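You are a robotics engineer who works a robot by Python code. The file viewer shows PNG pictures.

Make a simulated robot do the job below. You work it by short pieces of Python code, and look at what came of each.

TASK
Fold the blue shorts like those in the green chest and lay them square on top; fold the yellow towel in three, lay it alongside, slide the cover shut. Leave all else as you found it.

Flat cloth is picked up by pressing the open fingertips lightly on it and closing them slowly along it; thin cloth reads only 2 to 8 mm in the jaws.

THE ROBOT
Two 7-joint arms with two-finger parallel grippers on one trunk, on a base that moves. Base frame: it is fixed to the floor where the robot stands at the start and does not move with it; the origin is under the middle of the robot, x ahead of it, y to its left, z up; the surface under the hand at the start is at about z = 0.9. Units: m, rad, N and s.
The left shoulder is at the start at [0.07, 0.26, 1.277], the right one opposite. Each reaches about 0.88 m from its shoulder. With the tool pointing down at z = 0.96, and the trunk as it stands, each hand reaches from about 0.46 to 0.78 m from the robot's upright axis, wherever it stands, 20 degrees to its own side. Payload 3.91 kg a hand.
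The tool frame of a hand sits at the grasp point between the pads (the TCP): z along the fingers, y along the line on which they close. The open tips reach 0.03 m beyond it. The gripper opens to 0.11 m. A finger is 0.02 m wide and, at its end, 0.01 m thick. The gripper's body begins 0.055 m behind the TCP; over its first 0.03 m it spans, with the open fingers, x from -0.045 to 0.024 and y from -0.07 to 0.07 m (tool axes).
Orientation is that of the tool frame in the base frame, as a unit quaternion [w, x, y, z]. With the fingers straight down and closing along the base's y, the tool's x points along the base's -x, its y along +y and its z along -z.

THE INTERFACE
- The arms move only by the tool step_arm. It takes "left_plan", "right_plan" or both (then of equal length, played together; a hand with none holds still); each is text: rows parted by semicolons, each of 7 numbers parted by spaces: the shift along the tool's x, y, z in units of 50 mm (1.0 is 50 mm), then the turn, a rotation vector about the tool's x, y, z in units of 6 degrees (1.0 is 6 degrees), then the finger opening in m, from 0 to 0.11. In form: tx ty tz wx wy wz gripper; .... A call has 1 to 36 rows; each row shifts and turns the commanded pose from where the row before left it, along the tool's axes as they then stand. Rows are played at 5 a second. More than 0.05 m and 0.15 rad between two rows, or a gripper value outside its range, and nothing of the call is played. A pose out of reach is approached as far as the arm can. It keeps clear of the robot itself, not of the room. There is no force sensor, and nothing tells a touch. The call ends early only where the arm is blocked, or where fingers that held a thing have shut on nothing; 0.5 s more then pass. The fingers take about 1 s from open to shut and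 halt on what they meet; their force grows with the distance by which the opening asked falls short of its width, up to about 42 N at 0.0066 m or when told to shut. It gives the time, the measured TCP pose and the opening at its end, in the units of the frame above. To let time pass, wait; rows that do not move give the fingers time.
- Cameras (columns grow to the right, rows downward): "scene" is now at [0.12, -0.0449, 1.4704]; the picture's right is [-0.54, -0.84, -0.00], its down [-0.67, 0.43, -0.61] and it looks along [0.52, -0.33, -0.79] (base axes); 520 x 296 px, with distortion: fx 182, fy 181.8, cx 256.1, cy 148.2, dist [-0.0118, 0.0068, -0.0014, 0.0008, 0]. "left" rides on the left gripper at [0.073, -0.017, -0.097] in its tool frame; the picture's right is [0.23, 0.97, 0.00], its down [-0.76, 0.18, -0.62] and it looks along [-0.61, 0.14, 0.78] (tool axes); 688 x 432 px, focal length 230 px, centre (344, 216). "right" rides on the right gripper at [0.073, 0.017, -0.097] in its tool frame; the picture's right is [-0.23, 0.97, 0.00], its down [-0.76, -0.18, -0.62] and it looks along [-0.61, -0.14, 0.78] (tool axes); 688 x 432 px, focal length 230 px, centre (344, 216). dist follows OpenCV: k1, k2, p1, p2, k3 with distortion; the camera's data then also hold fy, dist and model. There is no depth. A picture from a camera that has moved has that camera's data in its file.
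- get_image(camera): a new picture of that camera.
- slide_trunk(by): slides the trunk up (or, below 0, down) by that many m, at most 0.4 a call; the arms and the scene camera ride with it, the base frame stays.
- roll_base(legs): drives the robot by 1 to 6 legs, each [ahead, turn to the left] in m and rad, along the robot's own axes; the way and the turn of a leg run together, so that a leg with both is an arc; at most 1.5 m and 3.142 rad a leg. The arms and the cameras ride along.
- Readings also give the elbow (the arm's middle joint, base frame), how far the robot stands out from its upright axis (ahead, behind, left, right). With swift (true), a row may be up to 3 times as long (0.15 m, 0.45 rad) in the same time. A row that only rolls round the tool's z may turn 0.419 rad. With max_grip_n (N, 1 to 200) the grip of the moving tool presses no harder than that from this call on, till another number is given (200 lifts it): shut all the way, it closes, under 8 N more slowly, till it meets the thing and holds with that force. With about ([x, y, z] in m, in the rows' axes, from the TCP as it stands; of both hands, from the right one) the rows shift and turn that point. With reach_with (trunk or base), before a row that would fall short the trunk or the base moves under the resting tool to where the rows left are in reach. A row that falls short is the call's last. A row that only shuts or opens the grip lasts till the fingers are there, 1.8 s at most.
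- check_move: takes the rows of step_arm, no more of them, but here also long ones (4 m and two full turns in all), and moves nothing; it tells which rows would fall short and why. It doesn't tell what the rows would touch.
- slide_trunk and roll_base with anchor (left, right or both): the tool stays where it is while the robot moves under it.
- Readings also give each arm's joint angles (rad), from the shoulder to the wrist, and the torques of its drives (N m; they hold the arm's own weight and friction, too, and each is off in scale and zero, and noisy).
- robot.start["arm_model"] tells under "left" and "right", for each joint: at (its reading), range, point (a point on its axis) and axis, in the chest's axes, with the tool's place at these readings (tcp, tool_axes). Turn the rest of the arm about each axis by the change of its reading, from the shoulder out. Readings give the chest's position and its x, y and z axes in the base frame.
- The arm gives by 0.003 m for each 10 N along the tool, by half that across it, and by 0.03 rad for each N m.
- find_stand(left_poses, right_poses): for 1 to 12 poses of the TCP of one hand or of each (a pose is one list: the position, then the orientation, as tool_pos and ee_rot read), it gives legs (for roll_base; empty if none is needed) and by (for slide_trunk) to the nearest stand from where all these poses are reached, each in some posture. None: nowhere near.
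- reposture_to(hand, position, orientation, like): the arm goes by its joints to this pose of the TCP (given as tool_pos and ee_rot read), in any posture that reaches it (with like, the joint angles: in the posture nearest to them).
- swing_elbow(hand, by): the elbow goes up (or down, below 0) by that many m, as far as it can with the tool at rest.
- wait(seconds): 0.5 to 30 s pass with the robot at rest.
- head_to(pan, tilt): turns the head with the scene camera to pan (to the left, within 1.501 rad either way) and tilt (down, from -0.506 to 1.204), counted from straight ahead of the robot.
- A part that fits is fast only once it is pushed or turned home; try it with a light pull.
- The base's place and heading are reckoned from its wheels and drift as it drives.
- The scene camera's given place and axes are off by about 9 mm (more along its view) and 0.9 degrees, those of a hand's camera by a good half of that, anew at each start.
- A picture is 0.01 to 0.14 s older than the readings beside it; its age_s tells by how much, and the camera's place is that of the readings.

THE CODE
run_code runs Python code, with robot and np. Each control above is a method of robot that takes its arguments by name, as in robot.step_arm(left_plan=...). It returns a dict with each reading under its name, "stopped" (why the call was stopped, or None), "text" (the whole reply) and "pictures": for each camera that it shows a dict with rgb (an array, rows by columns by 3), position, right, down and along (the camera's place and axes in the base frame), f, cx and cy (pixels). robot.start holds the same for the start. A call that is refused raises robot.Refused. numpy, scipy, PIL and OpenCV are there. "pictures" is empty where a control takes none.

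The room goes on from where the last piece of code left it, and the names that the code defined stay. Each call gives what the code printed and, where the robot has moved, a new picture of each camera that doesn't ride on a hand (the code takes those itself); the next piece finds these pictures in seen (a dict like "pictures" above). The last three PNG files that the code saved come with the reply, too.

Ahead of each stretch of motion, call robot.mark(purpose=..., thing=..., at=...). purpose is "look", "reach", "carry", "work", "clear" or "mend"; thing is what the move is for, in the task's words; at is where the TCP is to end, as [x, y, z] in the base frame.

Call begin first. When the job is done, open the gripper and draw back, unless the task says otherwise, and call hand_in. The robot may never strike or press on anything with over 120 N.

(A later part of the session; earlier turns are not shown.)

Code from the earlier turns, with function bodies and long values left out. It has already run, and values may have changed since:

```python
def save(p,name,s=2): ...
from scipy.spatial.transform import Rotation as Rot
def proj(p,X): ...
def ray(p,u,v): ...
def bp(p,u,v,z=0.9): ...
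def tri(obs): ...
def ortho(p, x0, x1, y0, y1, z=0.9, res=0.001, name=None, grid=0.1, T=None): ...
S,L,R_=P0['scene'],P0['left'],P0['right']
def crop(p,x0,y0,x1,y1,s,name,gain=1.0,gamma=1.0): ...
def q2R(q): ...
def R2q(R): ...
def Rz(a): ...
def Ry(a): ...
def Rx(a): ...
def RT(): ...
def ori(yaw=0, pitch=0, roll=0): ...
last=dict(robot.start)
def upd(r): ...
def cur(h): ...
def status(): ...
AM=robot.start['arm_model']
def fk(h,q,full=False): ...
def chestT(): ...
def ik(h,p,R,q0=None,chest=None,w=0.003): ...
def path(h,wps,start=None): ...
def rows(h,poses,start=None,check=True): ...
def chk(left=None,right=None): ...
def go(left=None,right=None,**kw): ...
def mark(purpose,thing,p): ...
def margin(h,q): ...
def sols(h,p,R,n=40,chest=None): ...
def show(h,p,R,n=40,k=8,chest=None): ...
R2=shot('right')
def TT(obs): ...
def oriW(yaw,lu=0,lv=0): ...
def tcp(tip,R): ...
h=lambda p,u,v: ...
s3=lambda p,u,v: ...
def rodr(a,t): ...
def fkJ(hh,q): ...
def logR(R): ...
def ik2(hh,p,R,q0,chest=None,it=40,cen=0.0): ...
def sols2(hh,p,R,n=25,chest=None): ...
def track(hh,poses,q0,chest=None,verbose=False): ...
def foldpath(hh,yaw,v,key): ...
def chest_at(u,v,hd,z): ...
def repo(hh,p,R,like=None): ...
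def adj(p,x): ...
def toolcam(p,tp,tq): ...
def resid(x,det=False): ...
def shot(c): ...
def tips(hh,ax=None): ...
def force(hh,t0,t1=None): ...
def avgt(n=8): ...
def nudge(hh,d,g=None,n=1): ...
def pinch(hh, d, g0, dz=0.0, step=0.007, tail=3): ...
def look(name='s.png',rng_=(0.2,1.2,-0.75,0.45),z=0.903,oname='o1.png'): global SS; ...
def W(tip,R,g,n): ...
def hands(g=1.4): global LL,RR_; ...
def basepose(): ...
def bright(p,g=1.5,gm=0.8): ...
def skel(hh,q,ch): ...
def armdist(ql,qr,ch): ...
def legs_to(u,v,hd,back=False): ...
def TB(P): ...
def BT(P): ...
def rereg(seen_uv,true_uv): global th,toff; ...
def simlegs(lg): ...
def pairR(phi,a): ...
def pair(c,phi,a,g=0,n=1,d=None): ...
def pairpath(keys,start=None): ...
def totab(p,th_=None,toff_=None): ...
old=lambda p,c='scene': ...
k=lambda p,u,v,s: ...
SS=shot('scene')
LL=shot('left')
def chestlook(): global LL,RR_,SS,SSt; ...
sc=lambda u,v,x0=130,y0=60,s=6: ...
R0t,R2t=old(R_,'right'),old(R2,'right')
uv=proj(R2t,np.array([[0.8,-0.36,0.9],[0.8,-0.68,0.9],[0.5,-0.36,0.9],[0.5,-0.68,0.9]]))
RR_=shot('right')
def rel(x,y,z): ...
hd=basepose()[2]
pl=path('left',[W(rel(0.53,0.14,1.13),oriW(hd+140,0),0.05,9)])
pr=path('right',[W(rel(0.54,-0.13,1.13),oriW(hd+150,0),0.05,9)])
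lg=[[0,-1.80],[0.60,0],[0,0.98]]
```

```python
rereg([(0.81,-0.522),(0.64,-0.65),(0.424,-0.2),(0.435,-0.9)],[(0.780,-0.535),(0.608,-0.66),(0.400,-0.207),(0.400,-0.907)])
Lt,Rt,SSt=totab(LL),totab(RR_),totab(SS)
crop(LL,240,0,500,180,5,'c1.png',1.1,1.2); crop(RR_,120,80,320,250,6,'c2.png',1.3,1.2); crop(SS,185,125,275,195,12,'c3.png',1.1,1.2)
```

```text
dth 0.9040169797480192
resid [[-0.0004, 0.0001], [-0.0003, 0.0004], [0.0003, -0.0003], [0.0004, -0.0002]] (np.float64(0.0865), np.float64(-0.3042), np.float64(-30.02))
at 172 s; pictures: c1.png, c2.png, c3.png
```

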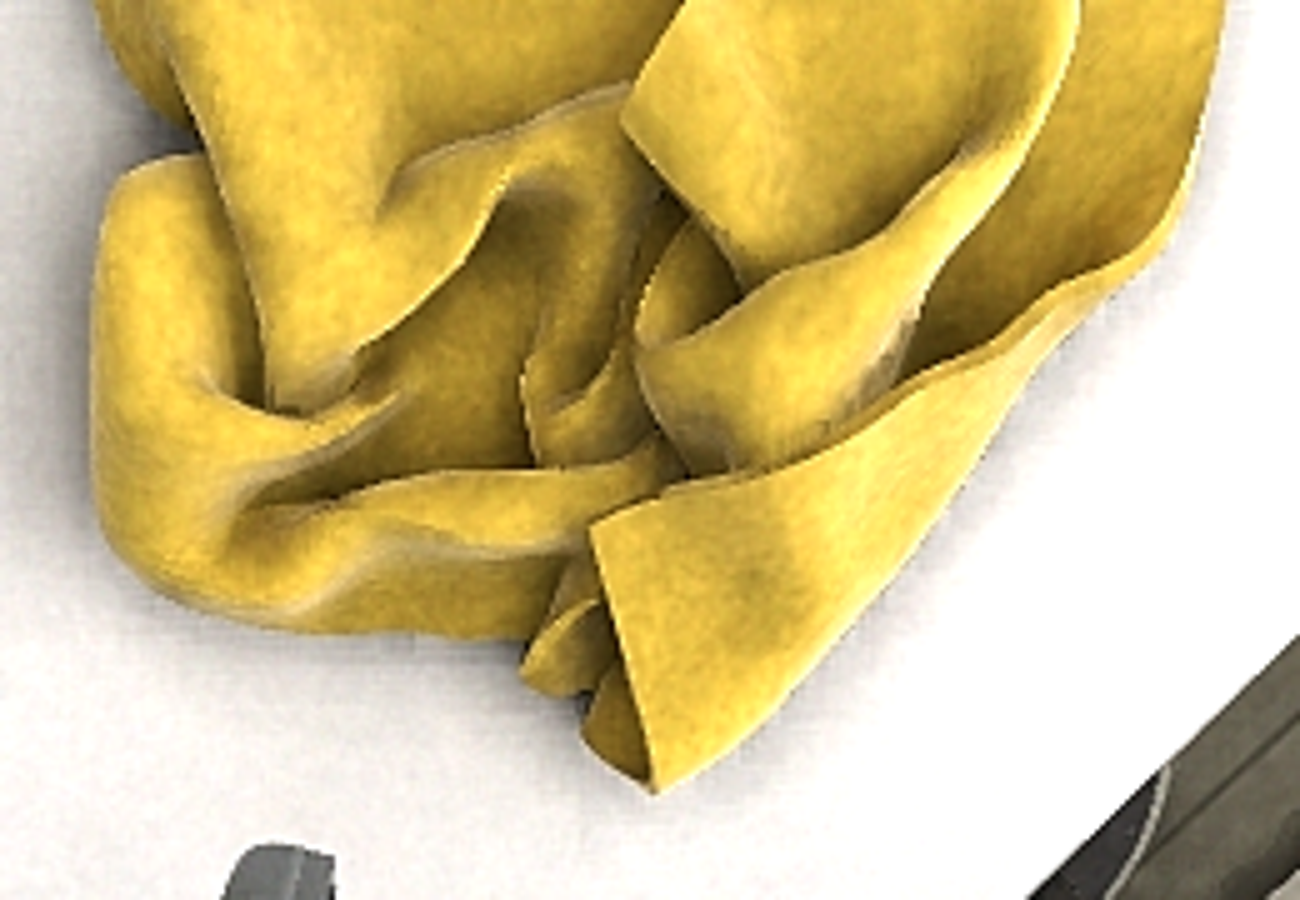

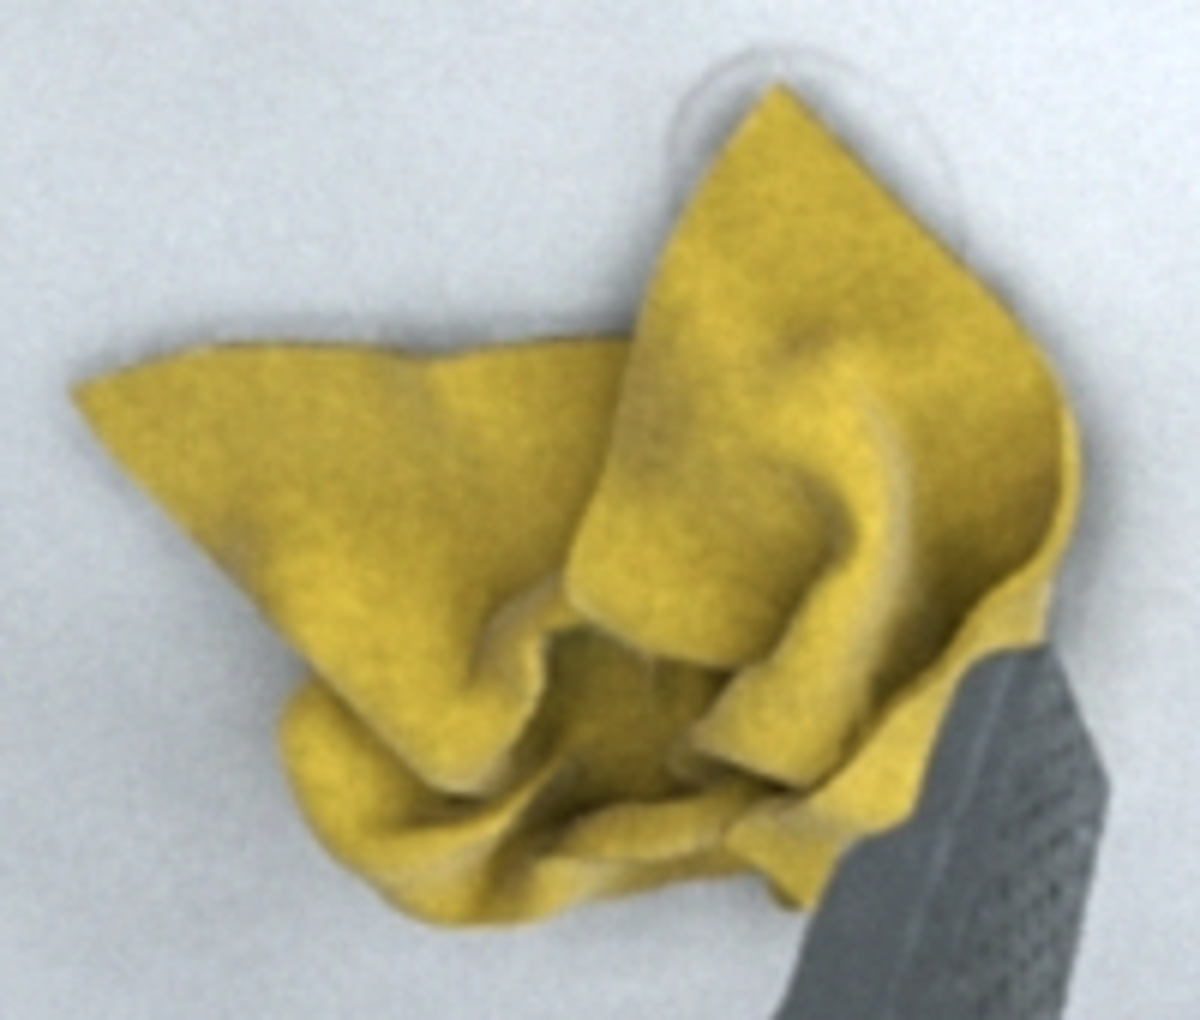

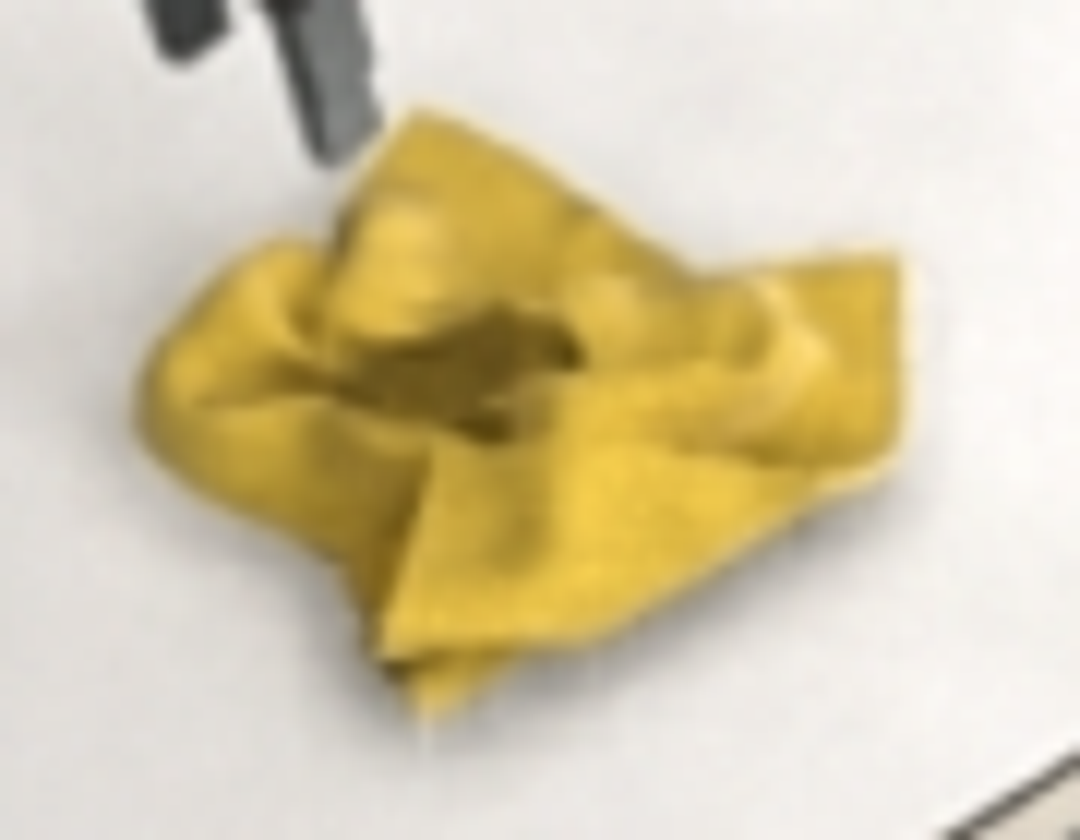

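```python
status()
crop(Lt,250,40,480,230,4,'a.png')
crop(Rt,80,40,340,280,4,'b.png')
crop(SSt,190,115,290,200,9,'c.png')
```

```text
left p [ 0.6121 -0.4465  1.1607] z [ 0.002  0.004 -1.   ] y [-0.941 -0.338 -0.003] gap 0.0498 q [1.824, 0.3, -1.958, 1.721, -1.232, 0.192, -0.862]
right p [ 0.4838 -0.6838  1.16  ] z [-0.001  0.003 -1.   ] y [-0.867 -0.498 -0.   ] gap 0.0489 q [1.901, 0.236, -2.108, 1.691, -1.08, 0.267, 0.387]
t 172.3 stopped None base [0.0145, -0.3314, -0.935] chest [0.0157, -0.3301, 1.4161] out [0.62, 0.28, 0.41, 0.4]
at 172 s; pictures: a.png, b.png, c.png
```

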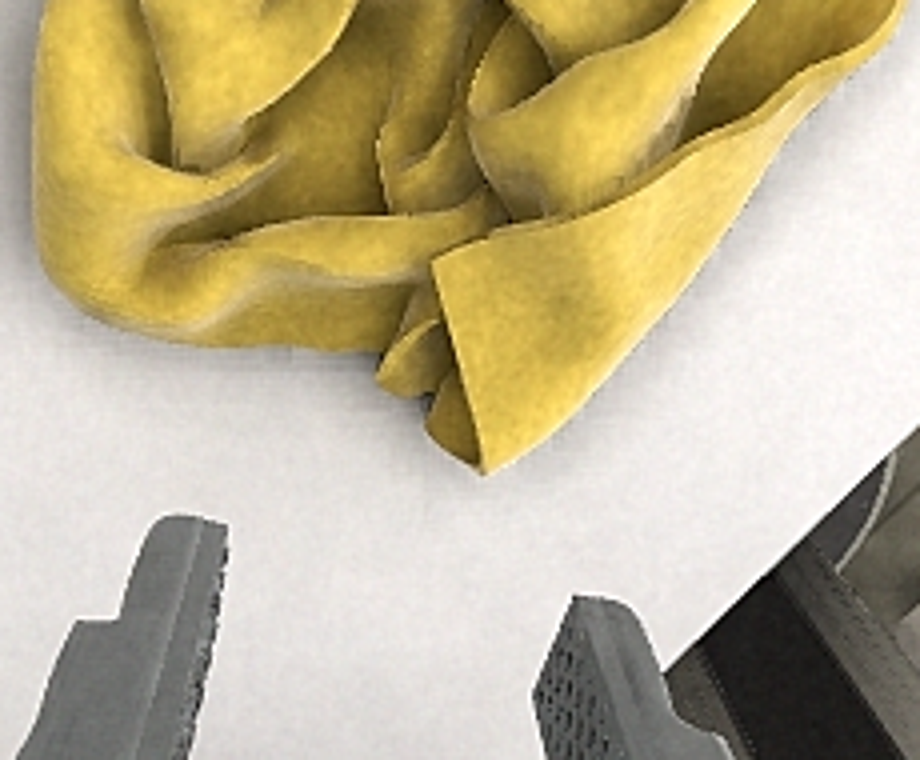

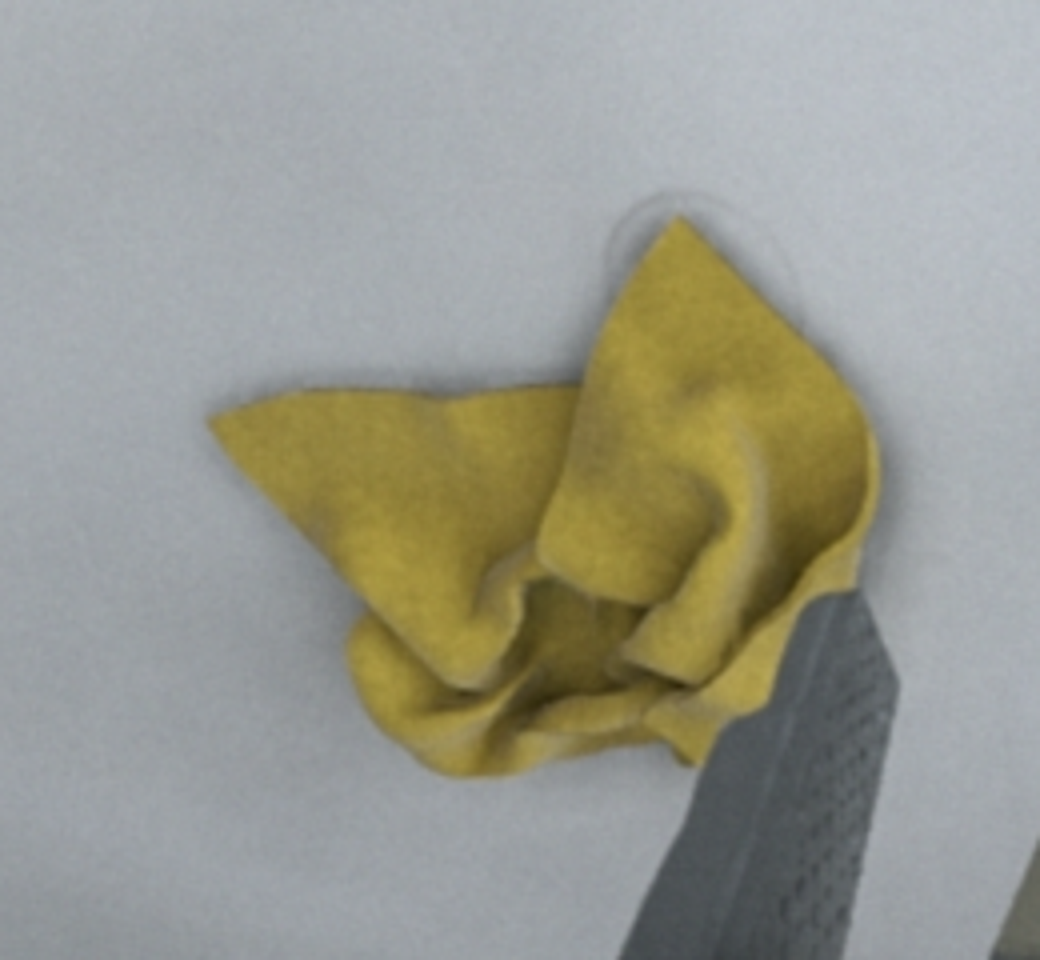

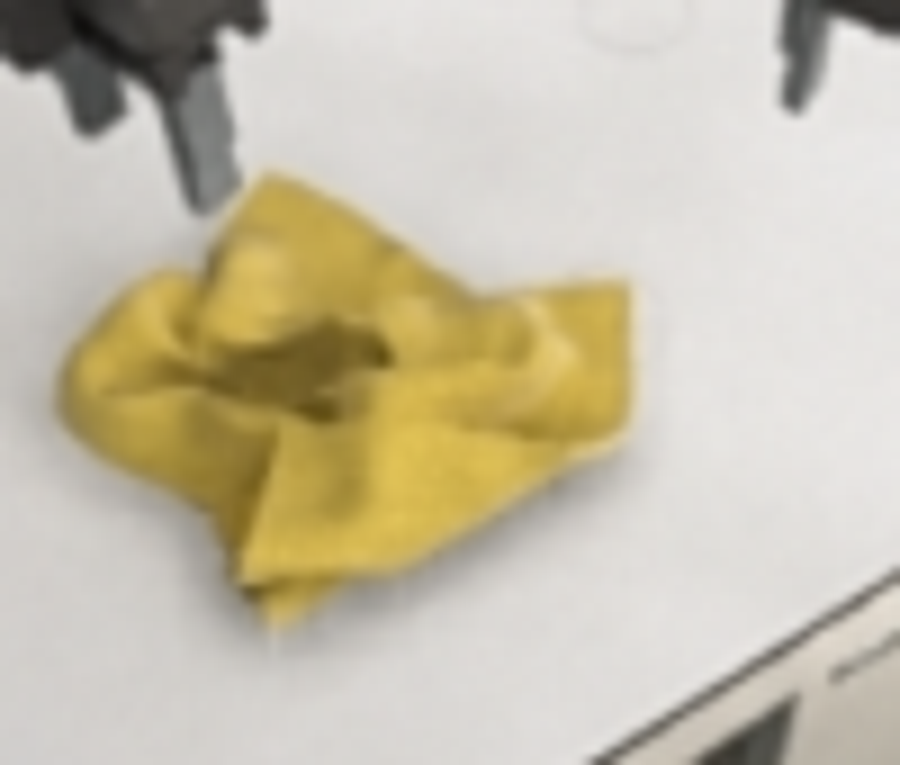

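```python
def cL(x,y): return (Lt,250+x/4-0.375,40+y/4-0.375)
def cR(x,y): return (Rt,80+x/4-0.375,40+y/4-0.375)
def cS(x,y): return (SSt,190+x/9-0.44,115+y/9-0.44)
print('C LRS',tri([cL(431,262),cR(645,712),cS(279,428)]))
print('C LR',tri([cL(431,262),cR(645,712)]))
print('C LS',tri([cL(431,262),cS(279,428)]))
print('C RS',tri([cR(645,712),cS(279,428)]))
print('arch LS',tri([cL(485,474),cS(241,580)]))
print('bot LS',tri([cL(426,428),cS(275,630)]), bp(*cL(426,428),0.903), bp(*cS(275,630),0.903))
print('B RS',tri([cR(679,214),cS(630,282)]), bp(*cR(679,214),0.903), bp(*cS(630,282),0.903))
print('A RS',tri([cR(208,423),cS(270,171)]), bp(*cR(208,423),0.903), bp(*cS(270,171),0.903))
save(Lt,'a.png',2); save(Rt,'b.png',2)
print(Lt['position'],Rt['position'],SSt['position'])
```

```text
C LRS (array([ 0.60492595, -0.461332  ,  0.93481722]), [array([-0.1, -1.8]), array([-1.2,  1.3]), array([0.4, 0.6])])
C LR (array([ 0.60374675, -0.45947003,  0.92977025]), [array([-0.3, -0.9]), array([0.5, 0.4])])
C LS (array([ 0.60462026, -0.46059938,  0.94080304]), [array([-0.1,  0. ]), array([ 0., -0.])])
C RS (array([ 0.60603898, -0.46201569,  0.93369905]), [array([-1.6,  0.5]), array([0.4, 0.5])])
arch LS (array([ 0.54686552, -0.41205146,  0.93445227]), [array([-0.1,  0.1]), array([ 0.1, -0. ])])
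bot LS (array([ 0.5537479 , -0.40732656,  0.87354683]), [array([ 6.4, -4. ]), array([-2.9,  0.1])]) [ 0.56625576 -0.40505537  0.903     ] [ 0.53281731 -0.41592848  0.903     ]
B RS (array([ 0.60860726, -0.66139919,  0.90212055]), [array([-0.6,  0.1]), array([0.1, 0.1])]) [ 0.60751703 -0.6620499   0.903     ] [ 0.60899768 -0.66083658  0.903     ]
A RS (array([ 0.77749702, -0.53563864,  0.90507517]), [array([-0.8,  0. ]), array([0.1, 0.2])]) [ 0.77793784 -0.53474097  0.903     ] [ 0.78050154 -0.53623856  0.903     ]
[ 0.65462773 -0.51096008  1.24585963] [ 0.50390518 -0.75829674  1.24997497] [ 0.19070752 -0.36807853  1.59498784]
at 172 s; pictures: a.png, b.png
```

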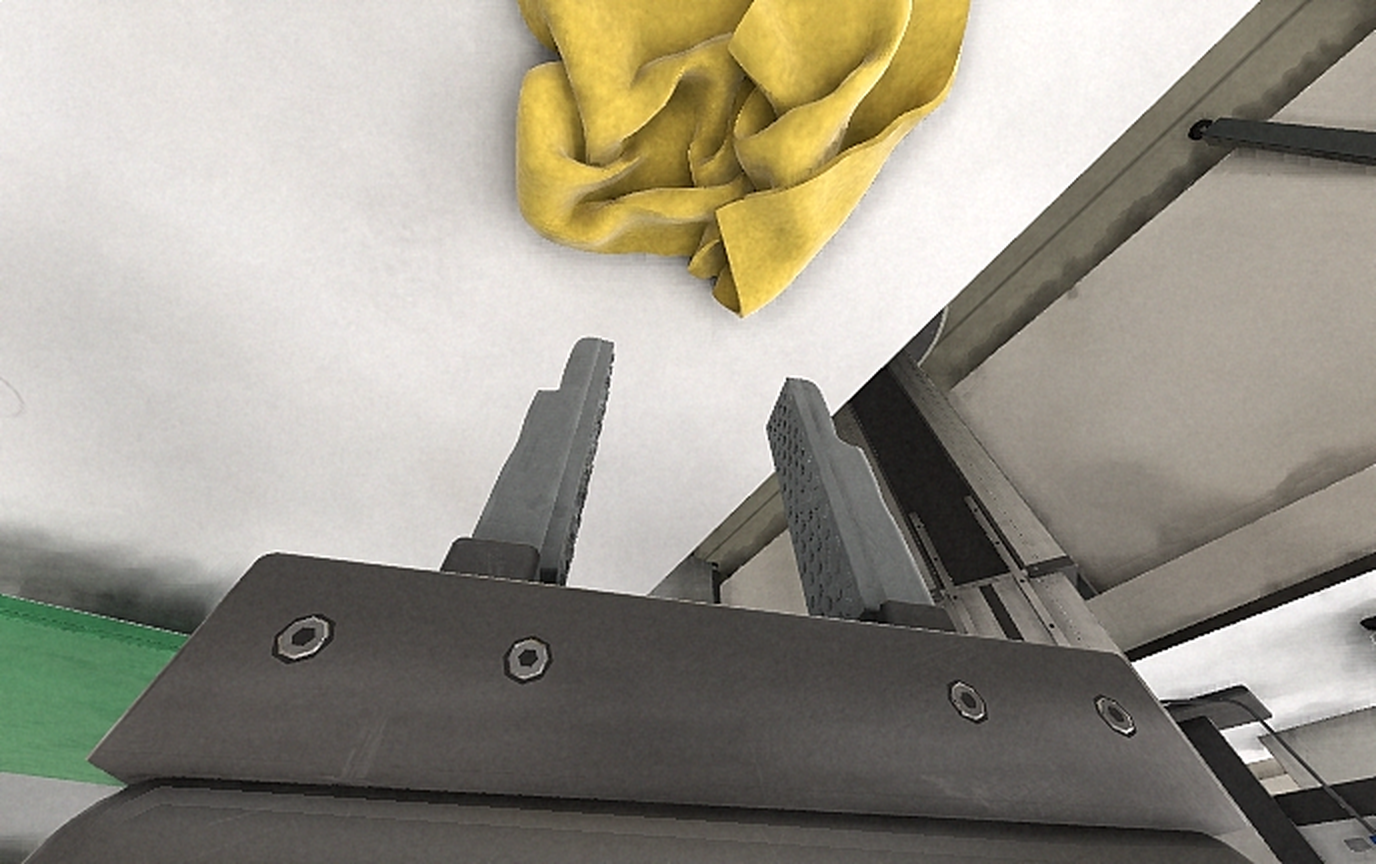

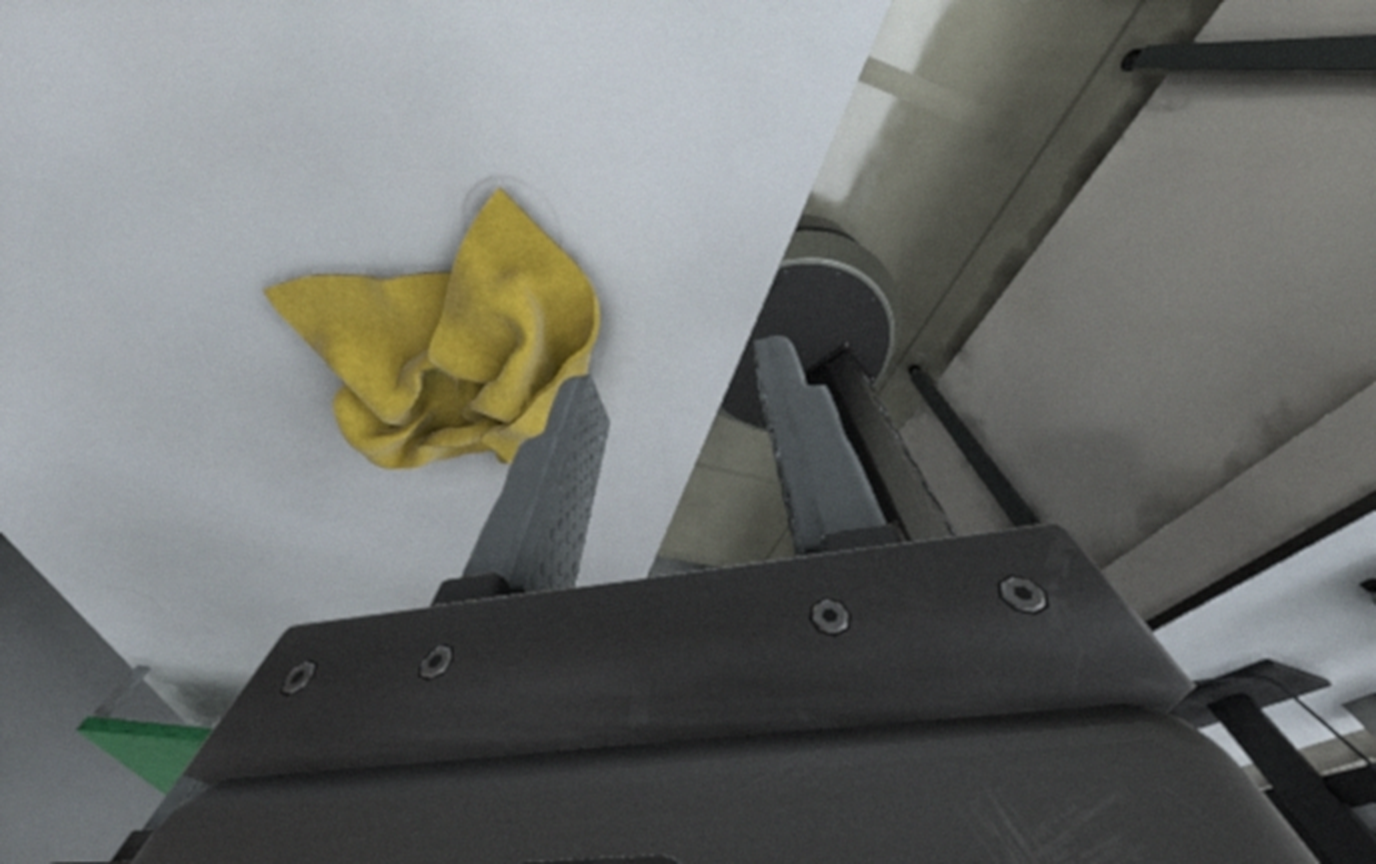

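```python
Bp=bp(*cR(679,214),0.903); 
for q in [(620,290),(760,295),(820,350)]:
    d=bp(*cR(*q),0.905)-Bp; print('B',d.round(3),np.degrees(np.arctan2(d[1],d[0])).round(1))
Ap=bp(*cR(208,423),0.903)
for q in [(290,395),(360,388),(290,510)]:
    d=bp(*cR(*q),0.905)-Ap; print('A',d.round(3),np.degrees(np.arctan2(d[1],d[0])).round(1))
```

```text
B [0.018 0.03  0.002] 59.0
B [-0.029  0.018  0.002] 149.0
B [-0.052  0.03   0.002] 149.7
A [-0.034 -0.022  0.002] -146.5
A [-0.059 -0.033  0.002] -151.0
A [-0.024  0.03   0.002] 129.1
at 172 s; pictures: none, as the robot has not moved
```

```python
print(np.array(AM['left']['range']).round(2).tolist())
def dirv(a): return np.array([np.cos(np.radians(a)),np.sin(np.radians(a)),0.])
def evalp(pl,pr,ch,ql=None,qr=None,verbose=False):
    ql=np.array(last['left_joint angles']) if ql is None else ql
    qr=np.array(last['right_joint angles']) if qr is None else qr
    a=track('left',pl,ql,ch); b=track('right',pr,qr,ch)
    ds=[armdist(x[0],y[0],ch) for x,y in zip(a,b)]
    out=dict(eL=max(x[1] for x in a),eR=max(x[1] for x in b),mL=min(margin('left',x[0]) for x in a),mR=min(margin('right',x[0]) for x in b),d=min(ds))
    if verbose:
        for x,y,d_,p1,p2 in zip(a,b,ds,pl,pr): print(p1[0].round(2),x[0].round(2),'%.3f'%x[1],'|',p2[0].round(2),y[0].round(2),'%.3f'%y[1],'d %.2f'%d_)
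    return {k:round(float(v),3) for k,v in out.items()},a[-1][0],b[-1][0]
A_=np.array([0.778,-0.535,0.902]); B_=np.array([0.608,-0.661,0.902])
u0,v0,hd0=0.0865,-0.3042,-30
for adv in [0,0.06,0.12]:
    ch=chest_at(u0+adv*np.cos(np.radians(hd0)),v0+adv*np.sin(np.radians(hd0)),hd0,1.416)
    for (ca,ya),(cb,yb) in [((171,261),(104,194)),((171,261),(104,14)),((160,250),(115,25)),((171,81),(104,14)),((160,250),(104,194))]:
        ys=np.linspace(110,ya,12); pl=[(cur('left')[0]*(1-s)+s*tcp(A_+0.033*dirv(171),oriW(ya)),oriW(y),0) for s,y in zip(np.linspace(0,1,12),ys)]
        ys=np.linspace(120,yb,12); pr=[(cur('right')[0]*(1-s)+s*tcp(B_+0.033*dirv(104),oriW(yb)),oriW(y),0) for s,y in zip(np.linspace(0,1,12),ys)]
        o,ql,qr=evalp(pl,pr,ch); print(adv,ya,yb,o,ql.round(2),qr.round(2))
```

```text
[[-1.15, 2.97], [-0.4, 2.57], [-2.57, 2.57], [0.03, 2.51], [-1.47, 1.47], [-2.01, 2.01], [-3.0, 3.0]]
0 261 194 {'eL': 0.024, 'eR': 0.0, 'mL': 0.04, 'mR': 0.094, 'd': 0.133} [ 1.33 -0.13 -2.53  0.47 -0.74  0.64  1.42] [ 1.3  -0.31 -2.39  0.48 -0.94  0.48 -1.28]
0 261 14 {'eL': 0.024, 'eR': 0.0, 'mL': 0.04, 'mR': 0.082, 'd': 0.131} [ 1.33 -0.13 -2.53  0.47 -0.74  0.64  1.42] [ 1.28 -0.32 -2.35  0.41 -0.98  0.46  1.79]
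0 250 25 {'eL': 0.024, 'eR': 0.0, 'mL': 0.04, 'mR': 0.083, 'd': 0.131} [ 1.33 -0.13 -2.53  0.47 -0.74  0.64  1.22] [ 1.28 -0.32 -2.35  0.42 -0.98  0.46  1.6 ]
0 81 14 {'eL': 0.024, 'eR': 0.0, 'mL': 0.04, 'mR': 0.082, 'd': 0.122} [ 1.26 -0.2  -2.53  0.24 -0.84  0.74 -1.86] [ 1.28 -0.32 -2.35  0.41 -0.98  0.46  1.79]
0 250 194 {'eL': 0.024, 'eR': 0.0, 'mL': 0.04, 'mR': 0.094, 'd': 0.133} [ 1.33 -0.13 -2.53  0.47 -0.74  0.64  1.22] [ 1.3  -0.31 -2.39  0.48 -0.94  0.48 -1.28]
0.06 261 194 {'eL': 0.0, 'eR': 0.0, 'mL': 0.294, 'mR': 0.272, 'd': 0.163} [ 1.3  -0.02 -2.04  0.63 -1.07  0.19  1.13] [ 1.38 -0.13 -2.19  1.01 -0.96  0.13 -1.09]
0.06 261 14 {'eL': 0.0, 'eR': 0.0, 'mL': 0.294, 'mR': 0.299, 'd': 0.162} [ 1.3  -0.02 -2.04  0.63 -1.07  0.19  1.13] [ 1.32 -0.1  -2.04  0.97 -1.07  0.03  1.94]
0.06 250 25 {'eL': 0.0, 'eR': 0.0, 'mL': 0.294, 'mR': 0.298, 'd': 0.162} [ 1.3  -0.02 -2.05  0.64 -1.06  0.2   0.95] [ 1.32 -0.1  -2.05  0.97 -1.06  0.04  1.76]
0.06 81 14 {'eL': 0.0, 'eR': 0.0, 'mL': 0.294, 'mR': 0.299, 'd': 0.156} [ 1.35 -0.02 -2.22  0.72 -0.96  0.3  -1.87] [ 1.32 -0.1  -2.04  0.97 -1.07  0.03  1.94]
0.06 250 194 {'eL': 0.0, 'eR': 0.0, 'mL': 0.294, 'mR': 0.272, 'd': 0.163} [ 1.3  -0.02 -2.05  0.64 -1.06  0.2   0.95] [ 1.38 -0.13 -2.19  1.01 -0.96  0.13 -1.09]
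0.12 261 194 {'eL': 0.0, 'eR': 0.0, 'mL': 0.29, 'mR': 0.333, 'd': 0.176} [ 1.34  0.15 -2.01  1.13 -1.05 -0.02  1.39] [ 1.39 -0.06 -2.17  1.32 -0.97 -0.04 -0.91]
0.12 261 14 {'eL': 0.0, 'eR': 0.0, 'mL': 0.29, 'mR': 0.333, 'd': 0.175} [ 1.34  0.15 -2.01  1.13 -1.05 -0.02  1.39] [ 1.34 -0.03 -2.05  1.3  -1.06 -0.1   2.16]
0.12 250 25 {'eL': 0.0, 'eR': 0.0, 'mL': 0.29, 'mR': 0.333, 'd': 0.175} [ 1.34  0.15 -2.02  1.13 -1.04 -0.01  1.2 ] [ 1.34 -0.03 -2.06  1.3  -1.05 -0.1   1.98]
0.12 81 14 {'eL': 0.0, 'eR': 0.0, 'mL': 0.29, 'mR': 0.333, 'd': 0.171} [ 1.39  0.13 -2.15  1.16 -0.95  0.06 -1.67] [ 1.34 -0.03 -2.05  1.3  -1.06 -0.1   2.16]
0.12 250 194 {'eL': 0.0, 'eR': 0.0, 'mL': 0.29, 'mR': 0.333, 'd': 0.176} [ 1.34  0.15 -2.02  1.13 -1.04 -0.01  1.2 ] [ 1.39 -0.06 -2.17  1.32 -0.97 -0.04 -0.91]
at 172 s; pictures: none, as the robot has not moved
```

```python
def foldposes(xn,wd=0.235,s0=-0.19,s1=0.025,dy=20,lean=20,H=0.115,N=14):
    # right end folded to the left, in a frame with n=+x
    pn=[];pf=[]
    for k in np.linspace(0,1,N):
        s=s0+(s1-s0)*k; z=0.902+H*np.sin(np.pi*k)+0.015*k; lv=-lean*np.clip((k-0.2)/0.6,0,1); y=dy*(1-2*k)
        Rn=oriW(180-y,0,lv); Rf=oriW(180+y,0,lv)
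        pn.append((tcp([xn,s,z],Rn),Rn,0)); pf.append((tcp([xn+wd,s,z],Rf),Rf,0))
    return pf,pn
print(oriW(180,0,-20)[:,2])
q0=np.array([1.5,0.1,-2.05,1.4,-1.1,0.1,0.])
for zc in [1.416,1.36]:
  for xn in [0.37,0.40,0.42]:
    for hd in [-5,-12,-20]:
        pf,pn=foldposes(xn); ch=chest_at(0,0,hd,zc)
        o,ql,qr=evalp([pf[0]]*3+pf,[pn[0]]*3+pn,ch,q0,q0); print(zc,xn,hd,o,ql.round(2),qr.round(2))
```

```text
[ 0.         -0.34202014 -0.93969262]
1.416 0.37 -5 {'eL': 0.05, 'eR': 0.013, 'mL': 0.04, 'mR': 0.04, 'd': 0.146} [ 1.37  0.19 -2.1   1.09 -0.66  0.23 -0.81] [ 1.24 -0.36 -2.    1.3  -1.43 -0.19 -0.27]
1.416 0.37 -12 {'eL': 0.026, 'eR': 0.024, 'mL': 0.04, 'mR': 0.04, 'd': 0.141} [ 1.36  0.39 -2.06  1.27 -0.66  0.12 -0.78] [ 1.18 -0.36 -1.9   1.29 -1.43 -0.32 -0.42]
1.416 0.37 -20 {'eL': 0.006, 'eR': 0.036, 'mL': 0.04, 'mR': 0.04, 'd': 0.128} [ 1.34  0.62 -2.02  1.44 -0.65  0.02 -0.75] [ 1.07 -0.36 -1.78  1.27 -1.43 -0.51 -0.63]
1.416 0.4 -5 {'eL': 0.06, 'eR': 0.014, 'mL': 0.04, 'mR': 0.04, 'd': 0.125} [ 1.36  0.12 -2.13  0.89 -0.67  0.36 -0.87] [ 1.24 -0.36 -1.97  1.19 -1.43 -0.2  -0.38]
1.416 0.4 -12 {'eL': 0.078, 'eR': 0.025, 'mL': 0.04, 'mR': 0.04, 'd': 0.124} [ 1.36  0.34 -2.06  1.11 -0.67  0.22 -0.83] [ 1.17 -0.36 -1.86  1.18 -1.43 -0.35 -0.54]
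1.416 0.4 -20 {'eL': 0.028, 'eR': 0.037, 'mL': 0.04, 'mR': 0.04, 'd': 0.14} [ 1.35  0.58 -2.04  1.31 -0.65  0.12 -0.79] [ 1.04 -0.36 -1.7   1.17 -1.43 -0.59 -0.76]
1.416 0.42 -5 {'eL': 0.142, 'eR': 0.014, 'mL': 0.04, 'mR': 0.04, 'd': 0.102} [ 1.34  0.06 -2.15  0.72 -0.68  0.47 -0.92] [ 1.24 -0.36 -1.95  1.12 -1.43 -0.21 -0.46]
1.416 0.42 -12 {'eL': 0.079, 'eR': 0.026, 'mL': 0.04, 'mR': 0.04, 'd': 0.111} [ 1.35  0.3  -2.06  0.98 -0.69  0.3  -0.88] [ 1.16 -0.36 -1.82  1.11 -1.43 -0.39 -0.62]
1.416 0.42 -20 {'eL': 0.041, 'eR': 0.038, 'mL': 0.04, 'mR': 0.04, 'd': 0.133} [ 1.35  0.54 -2.04  1.21 -0.65  0.18 -0.82] [ 1.   -0.36 -1.62  1.1  -1.43 -0.68 -0.87]
1.36 0.37 -5 {'eL': 0.142, 'eR': 0.014, 'mL': 0.04, 'mR': 0.04, 'd': 0.146} [ 1.48  0.24 -2.08  1.24 -0.72  0.22 -0.74] [ 1.41 -0.36 -1.98  1.46 -1.43 -0.06 -0.15]
1.36 0.37 -12 {'eL': 0.018, 'eR': 0.026, 'mL': 0.04, 'mR': 0.04, 'd': 0.147} [ 1.49  0.43 -2.08  1.41 -0.7   0.13 -0.69] [ 1.35 -0.36 -1.9   1.45 -1.43 -0.16 -0.29]
1.36 0.37 -20 {'eL': 0.0, 'eR': 0.04, 'mL': 0.082, 'mR': 0.04, 'd': 0.141} [ 1.48  0.66 -2.04  1.57 -0.71  0.03 -0.66] [ 1.27 -0.36 -1.81  1.44 -1.43 -0.3  -0.45]
1.36 0.4 -5 {'eL': 0.049, 'eR': 0.014, 'mL': 0.04, 'mR': 0.04, 'd': 0.128} [ 1.48  0.18 -2.12  1.07 -0.71  0.34 -0.78] [ 1.41 -0.36 -1.98  1.36 -1.43 -0.05 -0.26]
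1.36 0.4 -12 {'eL': 0.025, 'eR': 0.026, 'mL': 0.04, 'mR': 0.04, 'd': 0.128} [ 1.48  0.39 -2.07  1.26 -0.71  0.22 -0.75] [ 1.35 -0.36 -1.88  1.35 -1.43 -0.17 -0.39]
1.36 0.4 -20 {'eL': 0.014, 'eR': 0.041, 'mL': 0.04, 'mR': 0.04, 'd': 0.134} [ 1.48  0.62 -2.05  1.44 -0.71  0.12 -0.72] [ 1.26 -0.36 -1.77  1.35 -1.43 -0.33 -0.56]
1.36 0.42 -5 {'eL': 0.055, 'eR': 0.014, 'mL': 0.04, 'mR': 0.04, 'd': 0.121} [ 1.46  0.13 -2.13  0.93 -0.71  0.42 -0.83] [ 1.41 -0.36 -1.97  1.28 -1.43 -0.05 -0.33]
1.36 0.42 -12 {'eL': 0.069, 'eR': 0.027, 'mL': 0.04, 'mR': 0.04, 'd': 0.119} [ 1.47  0.36 -2.07  1.15 -0.73  0.29 -0.8 ] [ 1.35 -0.36 -1.87  1.28 -1.43 -0.18 -0.46]
1.36 0.42 -20 {'eL': 0.025, 'eR': 0.042, 'mL': 0.04, 'mR': 0.04, 'd': 0.135} [ 1.48  0.59 -2.05  1.35 -0.71  0.18 -0.75] [ 1.24 -0.36 -1.74  1.29 -1.43 -0.36 -0.63]
at 172 s; pictures: none, as the robot has not moved
```

```python
adv=0.12
ub,vb=u0+adv*np.cos(np.radians(-30)),v0+adv*np.sin(np.radians(-30)); print(ub,vb)
O=np.array([ub,vb,0]); Z=np.array([0,0,1.])
def leanR(yaw,ang,a):
    # fingers lean by a degrees toward the horizontal direction ang
    ax=np.cross(-Z,dirv(ang)); return Rot.from_rotvec(ax*np.radians(a)).as_matrix()@oriW(yaw)
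print(leanR(180,0,20)[:,2])
nA=-40; n_,t_=dirv(nA),dirv(nA+90)
for zc in [1.416,1.47]:
  for yB in [0.0,-0.05]:
    ch=chest_at(ub,vb,-30,zc)
    sL=(cur('left')[0]+adv*dirv(-30),cur('left')[1],0.05); sR=(cur('right')[0]+adv*dirv(-30),cur('right')[1],0.05)
    pa=A_+0.033*dirv(171); pb=B_+0.033*dirv(104)
    PL=path('left',[W(pa,oriW(81),0,12),W(O+0.37*n_+(yB+0.39)*t_+1.2*Z,oriW(98),0,14),W(O+0.64*n_+(yB+0.39)*t_+0.925*Z,oriW(98),0,14)],start=sL)
    PR=path('right',[W(pb,oriW(14),0,12),W(O+0.37*n_+yB*t_+1.2*Z,oriW(5),0,14),W(O+0.64*n_+yB*t_+0.925*Z,oriW(5),0,14)],start=sR)
    o,ql,qr=evalp(PL,PR,ch,verbose=(zc==1.416 and yB==0.0)); print(zc,yB,o)
    for yc in [nA+45+90,nA+45-90]:
        PL2=path('left',[W(O+0.45*n_+0.15*t_+1.0*Z,oriW(yc),0,10),W(O+0.41*n_+yB*t_+0.902*Z,oriW(yc),0,6)],start=PL[-1]); PR2=[PR[-1]]*len(PL2)
        o,ql2,qr2=evalp(PL2,PR2,ch,ql,qr); print('   C',yc,o,ql2.round(2),qr2.round(2))
```

```text
0.19042304845413263 -0.3642
[ 0.34202014  0.         -0.93969262]
[ 0.72 -0.51  1.12] [ 1.79  0.26 -2.04  1.67 -1.14  0.17 -0.92] 0.000 | [ 0.59 -0.73  1.12] [ 1.82  0.2  -2.11  1.67 -1.06  0.2   0.56] 0.000 d 0.25
[ 0.72 -0.52  1.09] [ 1.73  0.24 -2.09  1.61 -1.08  0.14 -0.99] 0.000 | [ 0.59 -0.72  1.09] [ 1.75  0.17 -2.11  1.63 -1.05  0.14  0.71] 0.000 d 0.24
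[ 0.73 -0.52  1.06] [ 1.68  0.22 -2.12  1.55 -1.05  0.12 -1.06] 0.000 | [ 0.59 -0.71  1.06] [ 1.68  0.14 -2.1   1.59 -1.05  0.09  0.86] 0.000 d 0.22
[ 0.73 -0.52  1.03] [ 1.62  0.2  -2.14  1.48 -1.02  0.1  -1.14] 0.000 | [ 0.6  -0.69  1.03] [ 1.61  0.12 -2.1   1.55 -1.05  0.05  1.01] 0.000 d 0.21
[ 0.73 -0.53  1.01] [ 1.57  0.18 -2.15  1.42 -1.    0.08 -1.22] 0.000 | [ 0.6  -0.68  1.01] [ 1.55  0.09 -2.09  1.5  -1.05  0.01  1.15] 0.000 d 0.21
[ 0.74 -0.53  0.99] [ 1.53  0.17 -2.15  1.36 -0.99  0.07 -1.3 ] 0.000 | [ 0.6  -0.67  0.99] [ 1.49  0.06 -2.07  1.45 -1.06 -0.02  1.28] 0.000 d 0.20
[ 0.74 -0.53  0.97] [ 1.48  0.16 -2.15  1.3  -0.98  0.06 -1.38] 0.000 | [ 0.6  -0.66  0.97] [ 1.44  0.04 -2.06  1.41 -1.06 -0.05  1.42] 0.000 d 0.19
[ 0.74 -0.53  0.96] [ 1.45  0.15 -2.14  1.25 -0.98  0.06 -1.45] 0.000 | [ 0.6  -0.65  0.96] [ 1.4   0.02 -2.04  1.37 -1.07 -0.07  1.55] 0.000 d 0.18
[ 0.74 -0.53  0.95] [ 1.42  0.14 -2.13  1.21 -0.97  0.05 -1.52] 0.000 | [ 0.6  -0.65  0.95] [ 1.37  0.01 -2.03  1.34 -1.08 -0.1   1.69] 0.000 d 0.18
[ 0.74 -0.53  0.94] [ 1.4   0.14 -2.13  1.18 -0.97  0.05 -1.59] 0.000 | [ 0.6  -0.64  0.94] [ 1.34 -0.   -2.01  1.31 -1.09 -0.12  1.83] 0.000 d 0.18
[ 0.75 -0.53  0.93] [ 1.38  0.14 -2.12  1.16 -0.97  0.04 -1.64] 0.000 | [ 0.6  -0.63  0.93] [ 1.32 -0.01 -1.99  1.29 -1.1  -0.13  1.97] 0.000 d 0.17
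[ 0.75 -0.53  0.93] [ 1.38  0.14 -2.11  1.15 -0.98  0.04 -1.69] 0.000 | [ 0.6  -0.63  0.93] [ 1.3  -0.02 -1.97  1.28 -1.12 -0.15  2.12] 0.000 d 0.17
[ 0.75 -0.53  0.94] [ 1.38  0.15 -2.08  1.18 -1.    0.02 -1.68] 0.000 | [ 0.6  -0.63  0.94] [ 1.31 -0.02 -1.98  1.31 -1.12 -0.14  2.16] 0.000 d 0.17
[ 0.74 -0.52  0.95] [ 1.4   0.19 -2.06  1.25 -1.02 -0.   -1.64] 0.000 | [ 0.59 -0.62  0.95] [ 1.34 -0.01 -1.98  1.37 -1.13 -0.14  2.22] 0.000 d 0.18
[ 0.74 -0.5   0.97] [ 1.43  0.25 -2.05  1.35 -1.05 -0.02 -1.58] 0.000 | [ 0.59 -0.62  0.97] [ 1.38  0.   -1.98  1.45 -1.14 -0.14  2.3 ] 0.000 d 0.19
[ 0.74 -0.48  0.99] [ 1.48  0.31 -2.04  1.47 -1.07 -0.04 -1.52] 0.000 | [ 0.58 -0.62  0.99] [ 1.44  0.02 -1.98  1.56 -1.16 -0.13  2.39] 0.000 d 0.21
[ 0.74 -0.46  1.02] [ 1.55  0.38 -2.04  1.6  -1.1  -0.04 -1.45] 0.000 | [ 0.56 -0.61  1.02] [ 1.51  0.03 -1.98  1.67 -1.16 -0.1   2.49] 0.000 d 0.23
[ 0.74 -0.44  1.05] [ 1.62  0.44 -2.05  1.73 -1.12 -0.02 -1.38] 0.000 | [ 0.55 -0.61  1.05] [ 1.59  0.04 -1.98  1.79 -1.16 -0.07  2.6 ] 0.000 d 0.25
[ 0.73 -0.42  1.08] [ 1.7   0.51 -2.06  1.84 -1.13  0.   -1.32] 0.000 | [ 0.54 -0.61  1.08] [ 1.67  0.06 -1.98  1.89 -1.16 -0.03  2.69] 0.000 d 0.28
[ 0.73 -0.39  1.11] [ 1.8   0.57 -2.08  1.95 -1.14  0.04 -1.27] 0.000 | [ 0.52 -0.61  1.11] [ 1.76  0.07 -1.96  1.99 -1.15  0.02  2.79] 0.000 d 0.30
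[ 0.73 -0.37  1.14] [ 1.89  0.63 -2.11  2.03 -1.15  0.08 -1.24] 0.000 | [ 0.51 -0.61  1.14] [ 1.84  0.08 -1.94  2.08 -1.14  0.07  2.87] 0.000 d 0.32
[ 0.73 -0.35  1.17] [ 1.98  0.69 -2.13  2.1  -1.17  0.13 -1.21] 0.000 | [ 0.5  -0.6   1.17] [ 1.91  0.09 -1.92  2.14 -1.12  0.12  2.93] 0.000 d 0.34
[ 0.73 -0.33  1.19] [ 2.06  0.73 -2.15  2.15 -1.18  0.18 -1.2 ] 0.000 | [ 0.49 -0.6   1.19] [ 1.77  0.15 -1.63  2.18 -1.43  0.15  2.96] 0.001 d 0.36
[ 0.73 -0.32  1.21] [ 2.13  0.76 -2.17  2.18 -1.19  0.22 -1.19] 0.000 | [ 0.48 -0.6   1.21] [ 1.81  0.16 -1.6   2.2  -1.43  0.21  2.96] 0.004 d 0.38
[ 0.72 -0.31  1.23] [ 2.18  0.78 -2.19  2.2  -1.2   0.25 -1.17] 0.000 | [ 0.48 -0.6   1.23] [ 1.83  0.17 -1.58  2.21 -1.43  0.25  2.96] 0.006 d 0.38
[ 0.72 -0.3   1.23] [ 2.2   0.79 -2.2   2.2  -1.19  0.26 -1.16] 0.000 | [ 0.47 -0.6   1.23] [ 1.84  0.18 -1.58  2.21 -1.43  0.27  2.96] 0.008 d 0.39
[ 0.73 -0.3   1.23] [ 2.2   0.79 -2.21  2.2  -1.19  0.26 -1.16] 0.000 | [ 0.48 -0.6   1.23] [ 1.84  0.18 -1.58  2.2  -1.43  0.26  2.96] 0.007 d 0.39
[ 0.73 -0.31  1.22] [ 2.19  0.78 -2.21  2.18 -1.18  0.25 -1.17] 0.000 | [ 0.48 -0.61  1.22] [ 1.83  0.18 -1.59  2.2  -1.43  0.24  2.96] 0.005 d 0.39
[ 0.74 -0.31  1.22] [ 2.17  0.77 -2.22  2.14 -1.17  0.24 -1.19] 0.000 | [ 0.48 -0.61  1.22] [ 1.82  0.19 -1.61  2.19 -1.43  0.22  2.96] 0.003 d 0.39
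[ 0.75 -0.32  1.21] [ 2.13  0.76 -2.22  2.1  -1.17  0.23 -1.22] 0.000 | [ 0.49 -0.62  1.21] [ 1.92  0.18 -1.79  2.18 -1.25  0.2   2.96] 0.000 d 0.39
[ 0.76 -0.32  1.2 ] [ 2.09  0.74 -2.22  2.04 -1.15  0.21 -1.26] 0.000 | [ 0.5  -0.63  1.2 ] [ 1.94  0.17 -1.88  2.14 -1.17  0.18  2.9 ] 0.000 d 0.40
[ 0.77 -0.33  1.18] [ 2.04  0.71 -2.21  1.97 -1.14  0.2  -1.3 ] 0.000 | [ 0.52 -0.64  1.18] [ 1.93  0.17 -1.94  2.08 -1.13  0.17  2.84] 0.000 d 0.40
[ 0.79 -0.34  1.16] [ 1.98  0.68 -2.21  1.88 -1.13  0.19 -1.34] 0.000 | [ 0.53 -0.65  1.16] [ 1.91  0.17 -2.    2.01 -1.1   0.15  2.76] 0.000 d 0.40
[ 0.81 -0.36  1.14] [ 1.91  0.65 -2.2   1.77 -1.11  0.18 -1.39] 0.000 | [ 0.55 -0.67  1.14] [ 1.87  0.17 -2.04  1.92 -1.08  0.14  2.68] 0.000 d 0.40
[ 0.82 -0.37  1.12] [ 1.84  0.6  -2.19  1.65 -1.09  0.19 -1.45] 0.000 | [ 0.57 -0.68  1.12] [ 1.82  0.16 -2.08  1.81 -1.06  0.13  2.58] 0.000 d 0.40
[ 0.84 -0.39  1.09] [ 1.76  0.54 -2.19  1.49 -1.06  0.2  -1.52] 0.000 | [ 0.59 -0.7   1.09] [ 1.76  0.15 -2.11  1.69 -1.04  0.13  2.48] 0.000 d 0.40
[ 0.86 -0.41  1.06] [ 1.67  0.46 -2.18  1.31 -1.04  0.23 -1.6 ] 0.000 | [ 0.61 -0.72  1.06] [ 1.69  0.13 -2.14  1.53 -1.02  0.14  2.36] 0.000 d 0.39
[ 0.89 -0.43  1.03] [ 1.58  0.36 -2.19  1.06 -1.02  0.29 -1.7 ] 0.000 | [ 0.63 -0.74  1.03] [ 1.61  0.1  -2.16  1.34 -1.01  0.16  2.23] 0.000 d 0.38
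[ 0.91 -0.45  0.99] [ 1.46  0.2  -2.24  0.68 -1.    0.44 -1.83] 0.000 | [ 0.65 -0.76  0.99] [ 1.51  0.04 -2.18  1.09 -0.99  0.22  2.09] 0.000 d 0.36
[ 0.93 -0.48  0.96] [ 1.37  0.07 -2.53  0.47 -0.74  0.69 -1.64] 0.017 | [ 0.68 -0.78  0.96] [ 1.39 -0.07 -2.25  0.7  -0.97  0.36  1.91] 0.000 d 0.34
1.416 0.0 {'eL': 0.017, 'eR': 0.008, 'mL': 0.04, 'mR': 0.04, 'd': 0.172}
   C 95 {'eL': 0.0, 'eR': 0.0, 'mL': 0.135, 'mR': 0.328, 'd': 0.151} [ 1.31 -0.27 -2.08  1.33 -1.09 -0.15 -0.9 ] [ 1.36 -0.07 -2.13  0.63 -1.06  0.29  1.8 ]
   C -85 {'eL': 0.0, 'eR': 0.0, 'mL': 0.139, 'mR': 0.328, 'd': 0.151} [ 1.3  -0.26 -2.06  1.33 -1.1  -0.16  2.23] [ 1.36 -0.07 -2.13  0.63 -1.06  0.29  1.8 ]
1.416 -0.05 {'eL': 0.011, 'eR': 0.004, 'mL': 0.04, 'mR': 0.04, 'd': 0.172}
   C 95 {'eL': 0.0, 'eR': 0.0, 'mL': 0.04, 'mR': 0.39, 'd': 0.164} [ 1.19 -0.36 -1.9   1.11 -1.24 -0.24 -1.04] [ 1.38  0.09 -2.06  0.84 -1.05  0.18  1.8 ]
   C -85 {'eL': 0.0, 'eR': 0.0, 'mL': 0.04, 'mR': 0.39, 'd': 0.164} [ 1.18 -0.36 -1.9   1.11 -1.24 -0.24  2.11] [ 1.38  0.09 -2.06  0.84 -1.05  0.18  1.8 ]
1.47 0.0 {'eL': 0.034, 'eR': 0.006, 'mL': 0.04, 'mR': 0.04, 'd': 0.175}
   C 95 {'eL': 0.001, 'eR': 0.0, 'mL': 0.04, 'mR': 0.082, 'd': 0.12} [ 1.15 -0.27 -2.06  1.14 -1.07 -0.22 -1.07] [ 1.23 -0.2  -2.48  0.38 -0.84  0.56  1.92]
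   C -85 {'eL': 0.001, 'eR': 0.0, 'mL': 0.04, 'mR': 0.082, 'd': 0.12} [ 1.15 -0.27 -2.04  1.14 -1.09 -0.23  2.05] [ 1.23 -0.2  -2.48  0.38 -0.84  0.56  1.92]
1.47 -0.05 {'eL': 0.028, 'eR': 0.004, 'mL': 0.04, 'mR': 0.04, 'd': 0.175}
   C 95 {'eL': 0.002, 'eR': 0.0, 'mL': 0.04, 'mR': 0.367, 'd': 0.149} [ 0.98 -0.36 -1.74  0.87 -1.23 -0.45 -1.33] [ 1.25 -0.01 -2.11  0.56 -1.    0.24  1.69]
   C -85 {'eL': 0.002, 'eR': 0.0, 'mL': 0.04, 'mR': 0.367, 'd': 0.149} [ 0.98 -0.36 -1.74  0.87 -1.24 -0.45  1.81] [ 1.25 -0.01 -2.11  0.56 -1.    0.24  1.69]
at 172 s; pictures: none, as the robot has not moved
```

```python
mark('reach','yellow towel',[0.68,-0.58,0.99])
r=upd(robot.roll_base(legs=[[0.12,0]])); print(r['stopped'],basepose())
pa=A_+0.010*dirv(171)+0.026*dirv(185); pb=B_+0.008*dirv(104)+0.025*dirv(85)
PL=path('left',[W([pa[0]+0.005,pa[1]+0.01,0.965],oriW(275),0.042,20)])
PR=path('right',[W([pb[0]-0.003,pb[1]-0.005,0.965],oriW(175),0.04,20)])
r=chk(PL,PR)
fin=path('left',[W(pa,oriW(275),0.042,3)],start=PL[-1]),path('right',[W(pb,oriW(175),0.04,3)],start=PR[-1])
r=chk(PL+fin[0],PR+fin[1])
```

```text
None (np.float64(0.1885), np.float64(-0.36), np.float64(-30.25))
every row is in reach
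every row is in reach
at 174 s; pictures: scene
```

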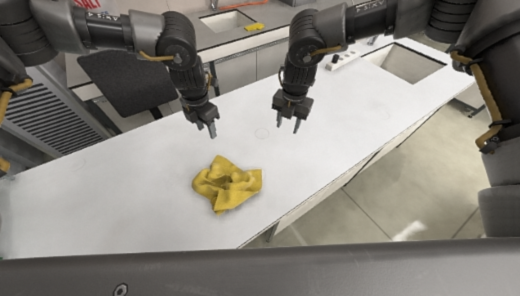

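```python
r=go(PL,PR)
Lt,Rt,SSt=[totab(shot(c)) for c in ('left','right','scene')]
def draw(p,pts,name,box,s=3,gain=1.0):
    import cv2
    im=np.clip(p['rgb'].astype(float)*gain,0,255).astype(np.uint8)[box[1]:box[3],box[0]:box[2]]
    im=cv2.resize(im,None,fx=s,fy=s,interpolation=cv2.INTER_CUBIC)
    for P in pts:
        P=np.atleast_2d(P); xy=np.array([np.ravel(proj(p,X))[:2] for X in P]); xy=((xy-[box[0],box[1]])*s+(s-1)/2).round().astype(np.int32)
        if len(xy)==1: cv2.circle(im,tuple(int(a) for a in xy[0]),3,(255,0,0),-1)
        else: cv2.polylines(im,[xy],True,(255,0,0),1)
    from PIL import Image; Image.fromarray(im).save(name)
def feet(c,ang,g,z=0.904):
    d,e=dirv(ang),dirv(ang+90); c=np.array([c[0],c[1],z])
    return [np.array([c+sg*d*a+e*b for a,b in [(g/2,-.01),(g/2+.01,-.01),(g/2+.01,.01),(g/2,.01)]]) for sg in (1,-1)]
draw(Lt,feet(pa,185,0.042)+[A_],'a.png',(130,0,560,300),3)
draw(Rt,feet(pb,85,0.04)+[B_],'b.png',(130,0,560,300),3,1.3)
```

```text
left at [ 0.7446 -0.5238  0.996 ] err [-0.0026  0.0019  0.001 ] rot err 0.1 gap 0.0438 q [1.384, 0.244, -1.808, 1.292, -1.25, -0.099, 1.669]
right at [ 0.6034 -0.6311  0.9955] err [-0.0018  0.0022  0.0005] rot err 0.3 gap 0.0399 q [1.597, -0.082, -2.253, 1.482, -0.892, 0.082, -0.422]
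t 178.8 stopped None chest z 1.4158
at 179 s; pictures: scene, a.png, b.png
```

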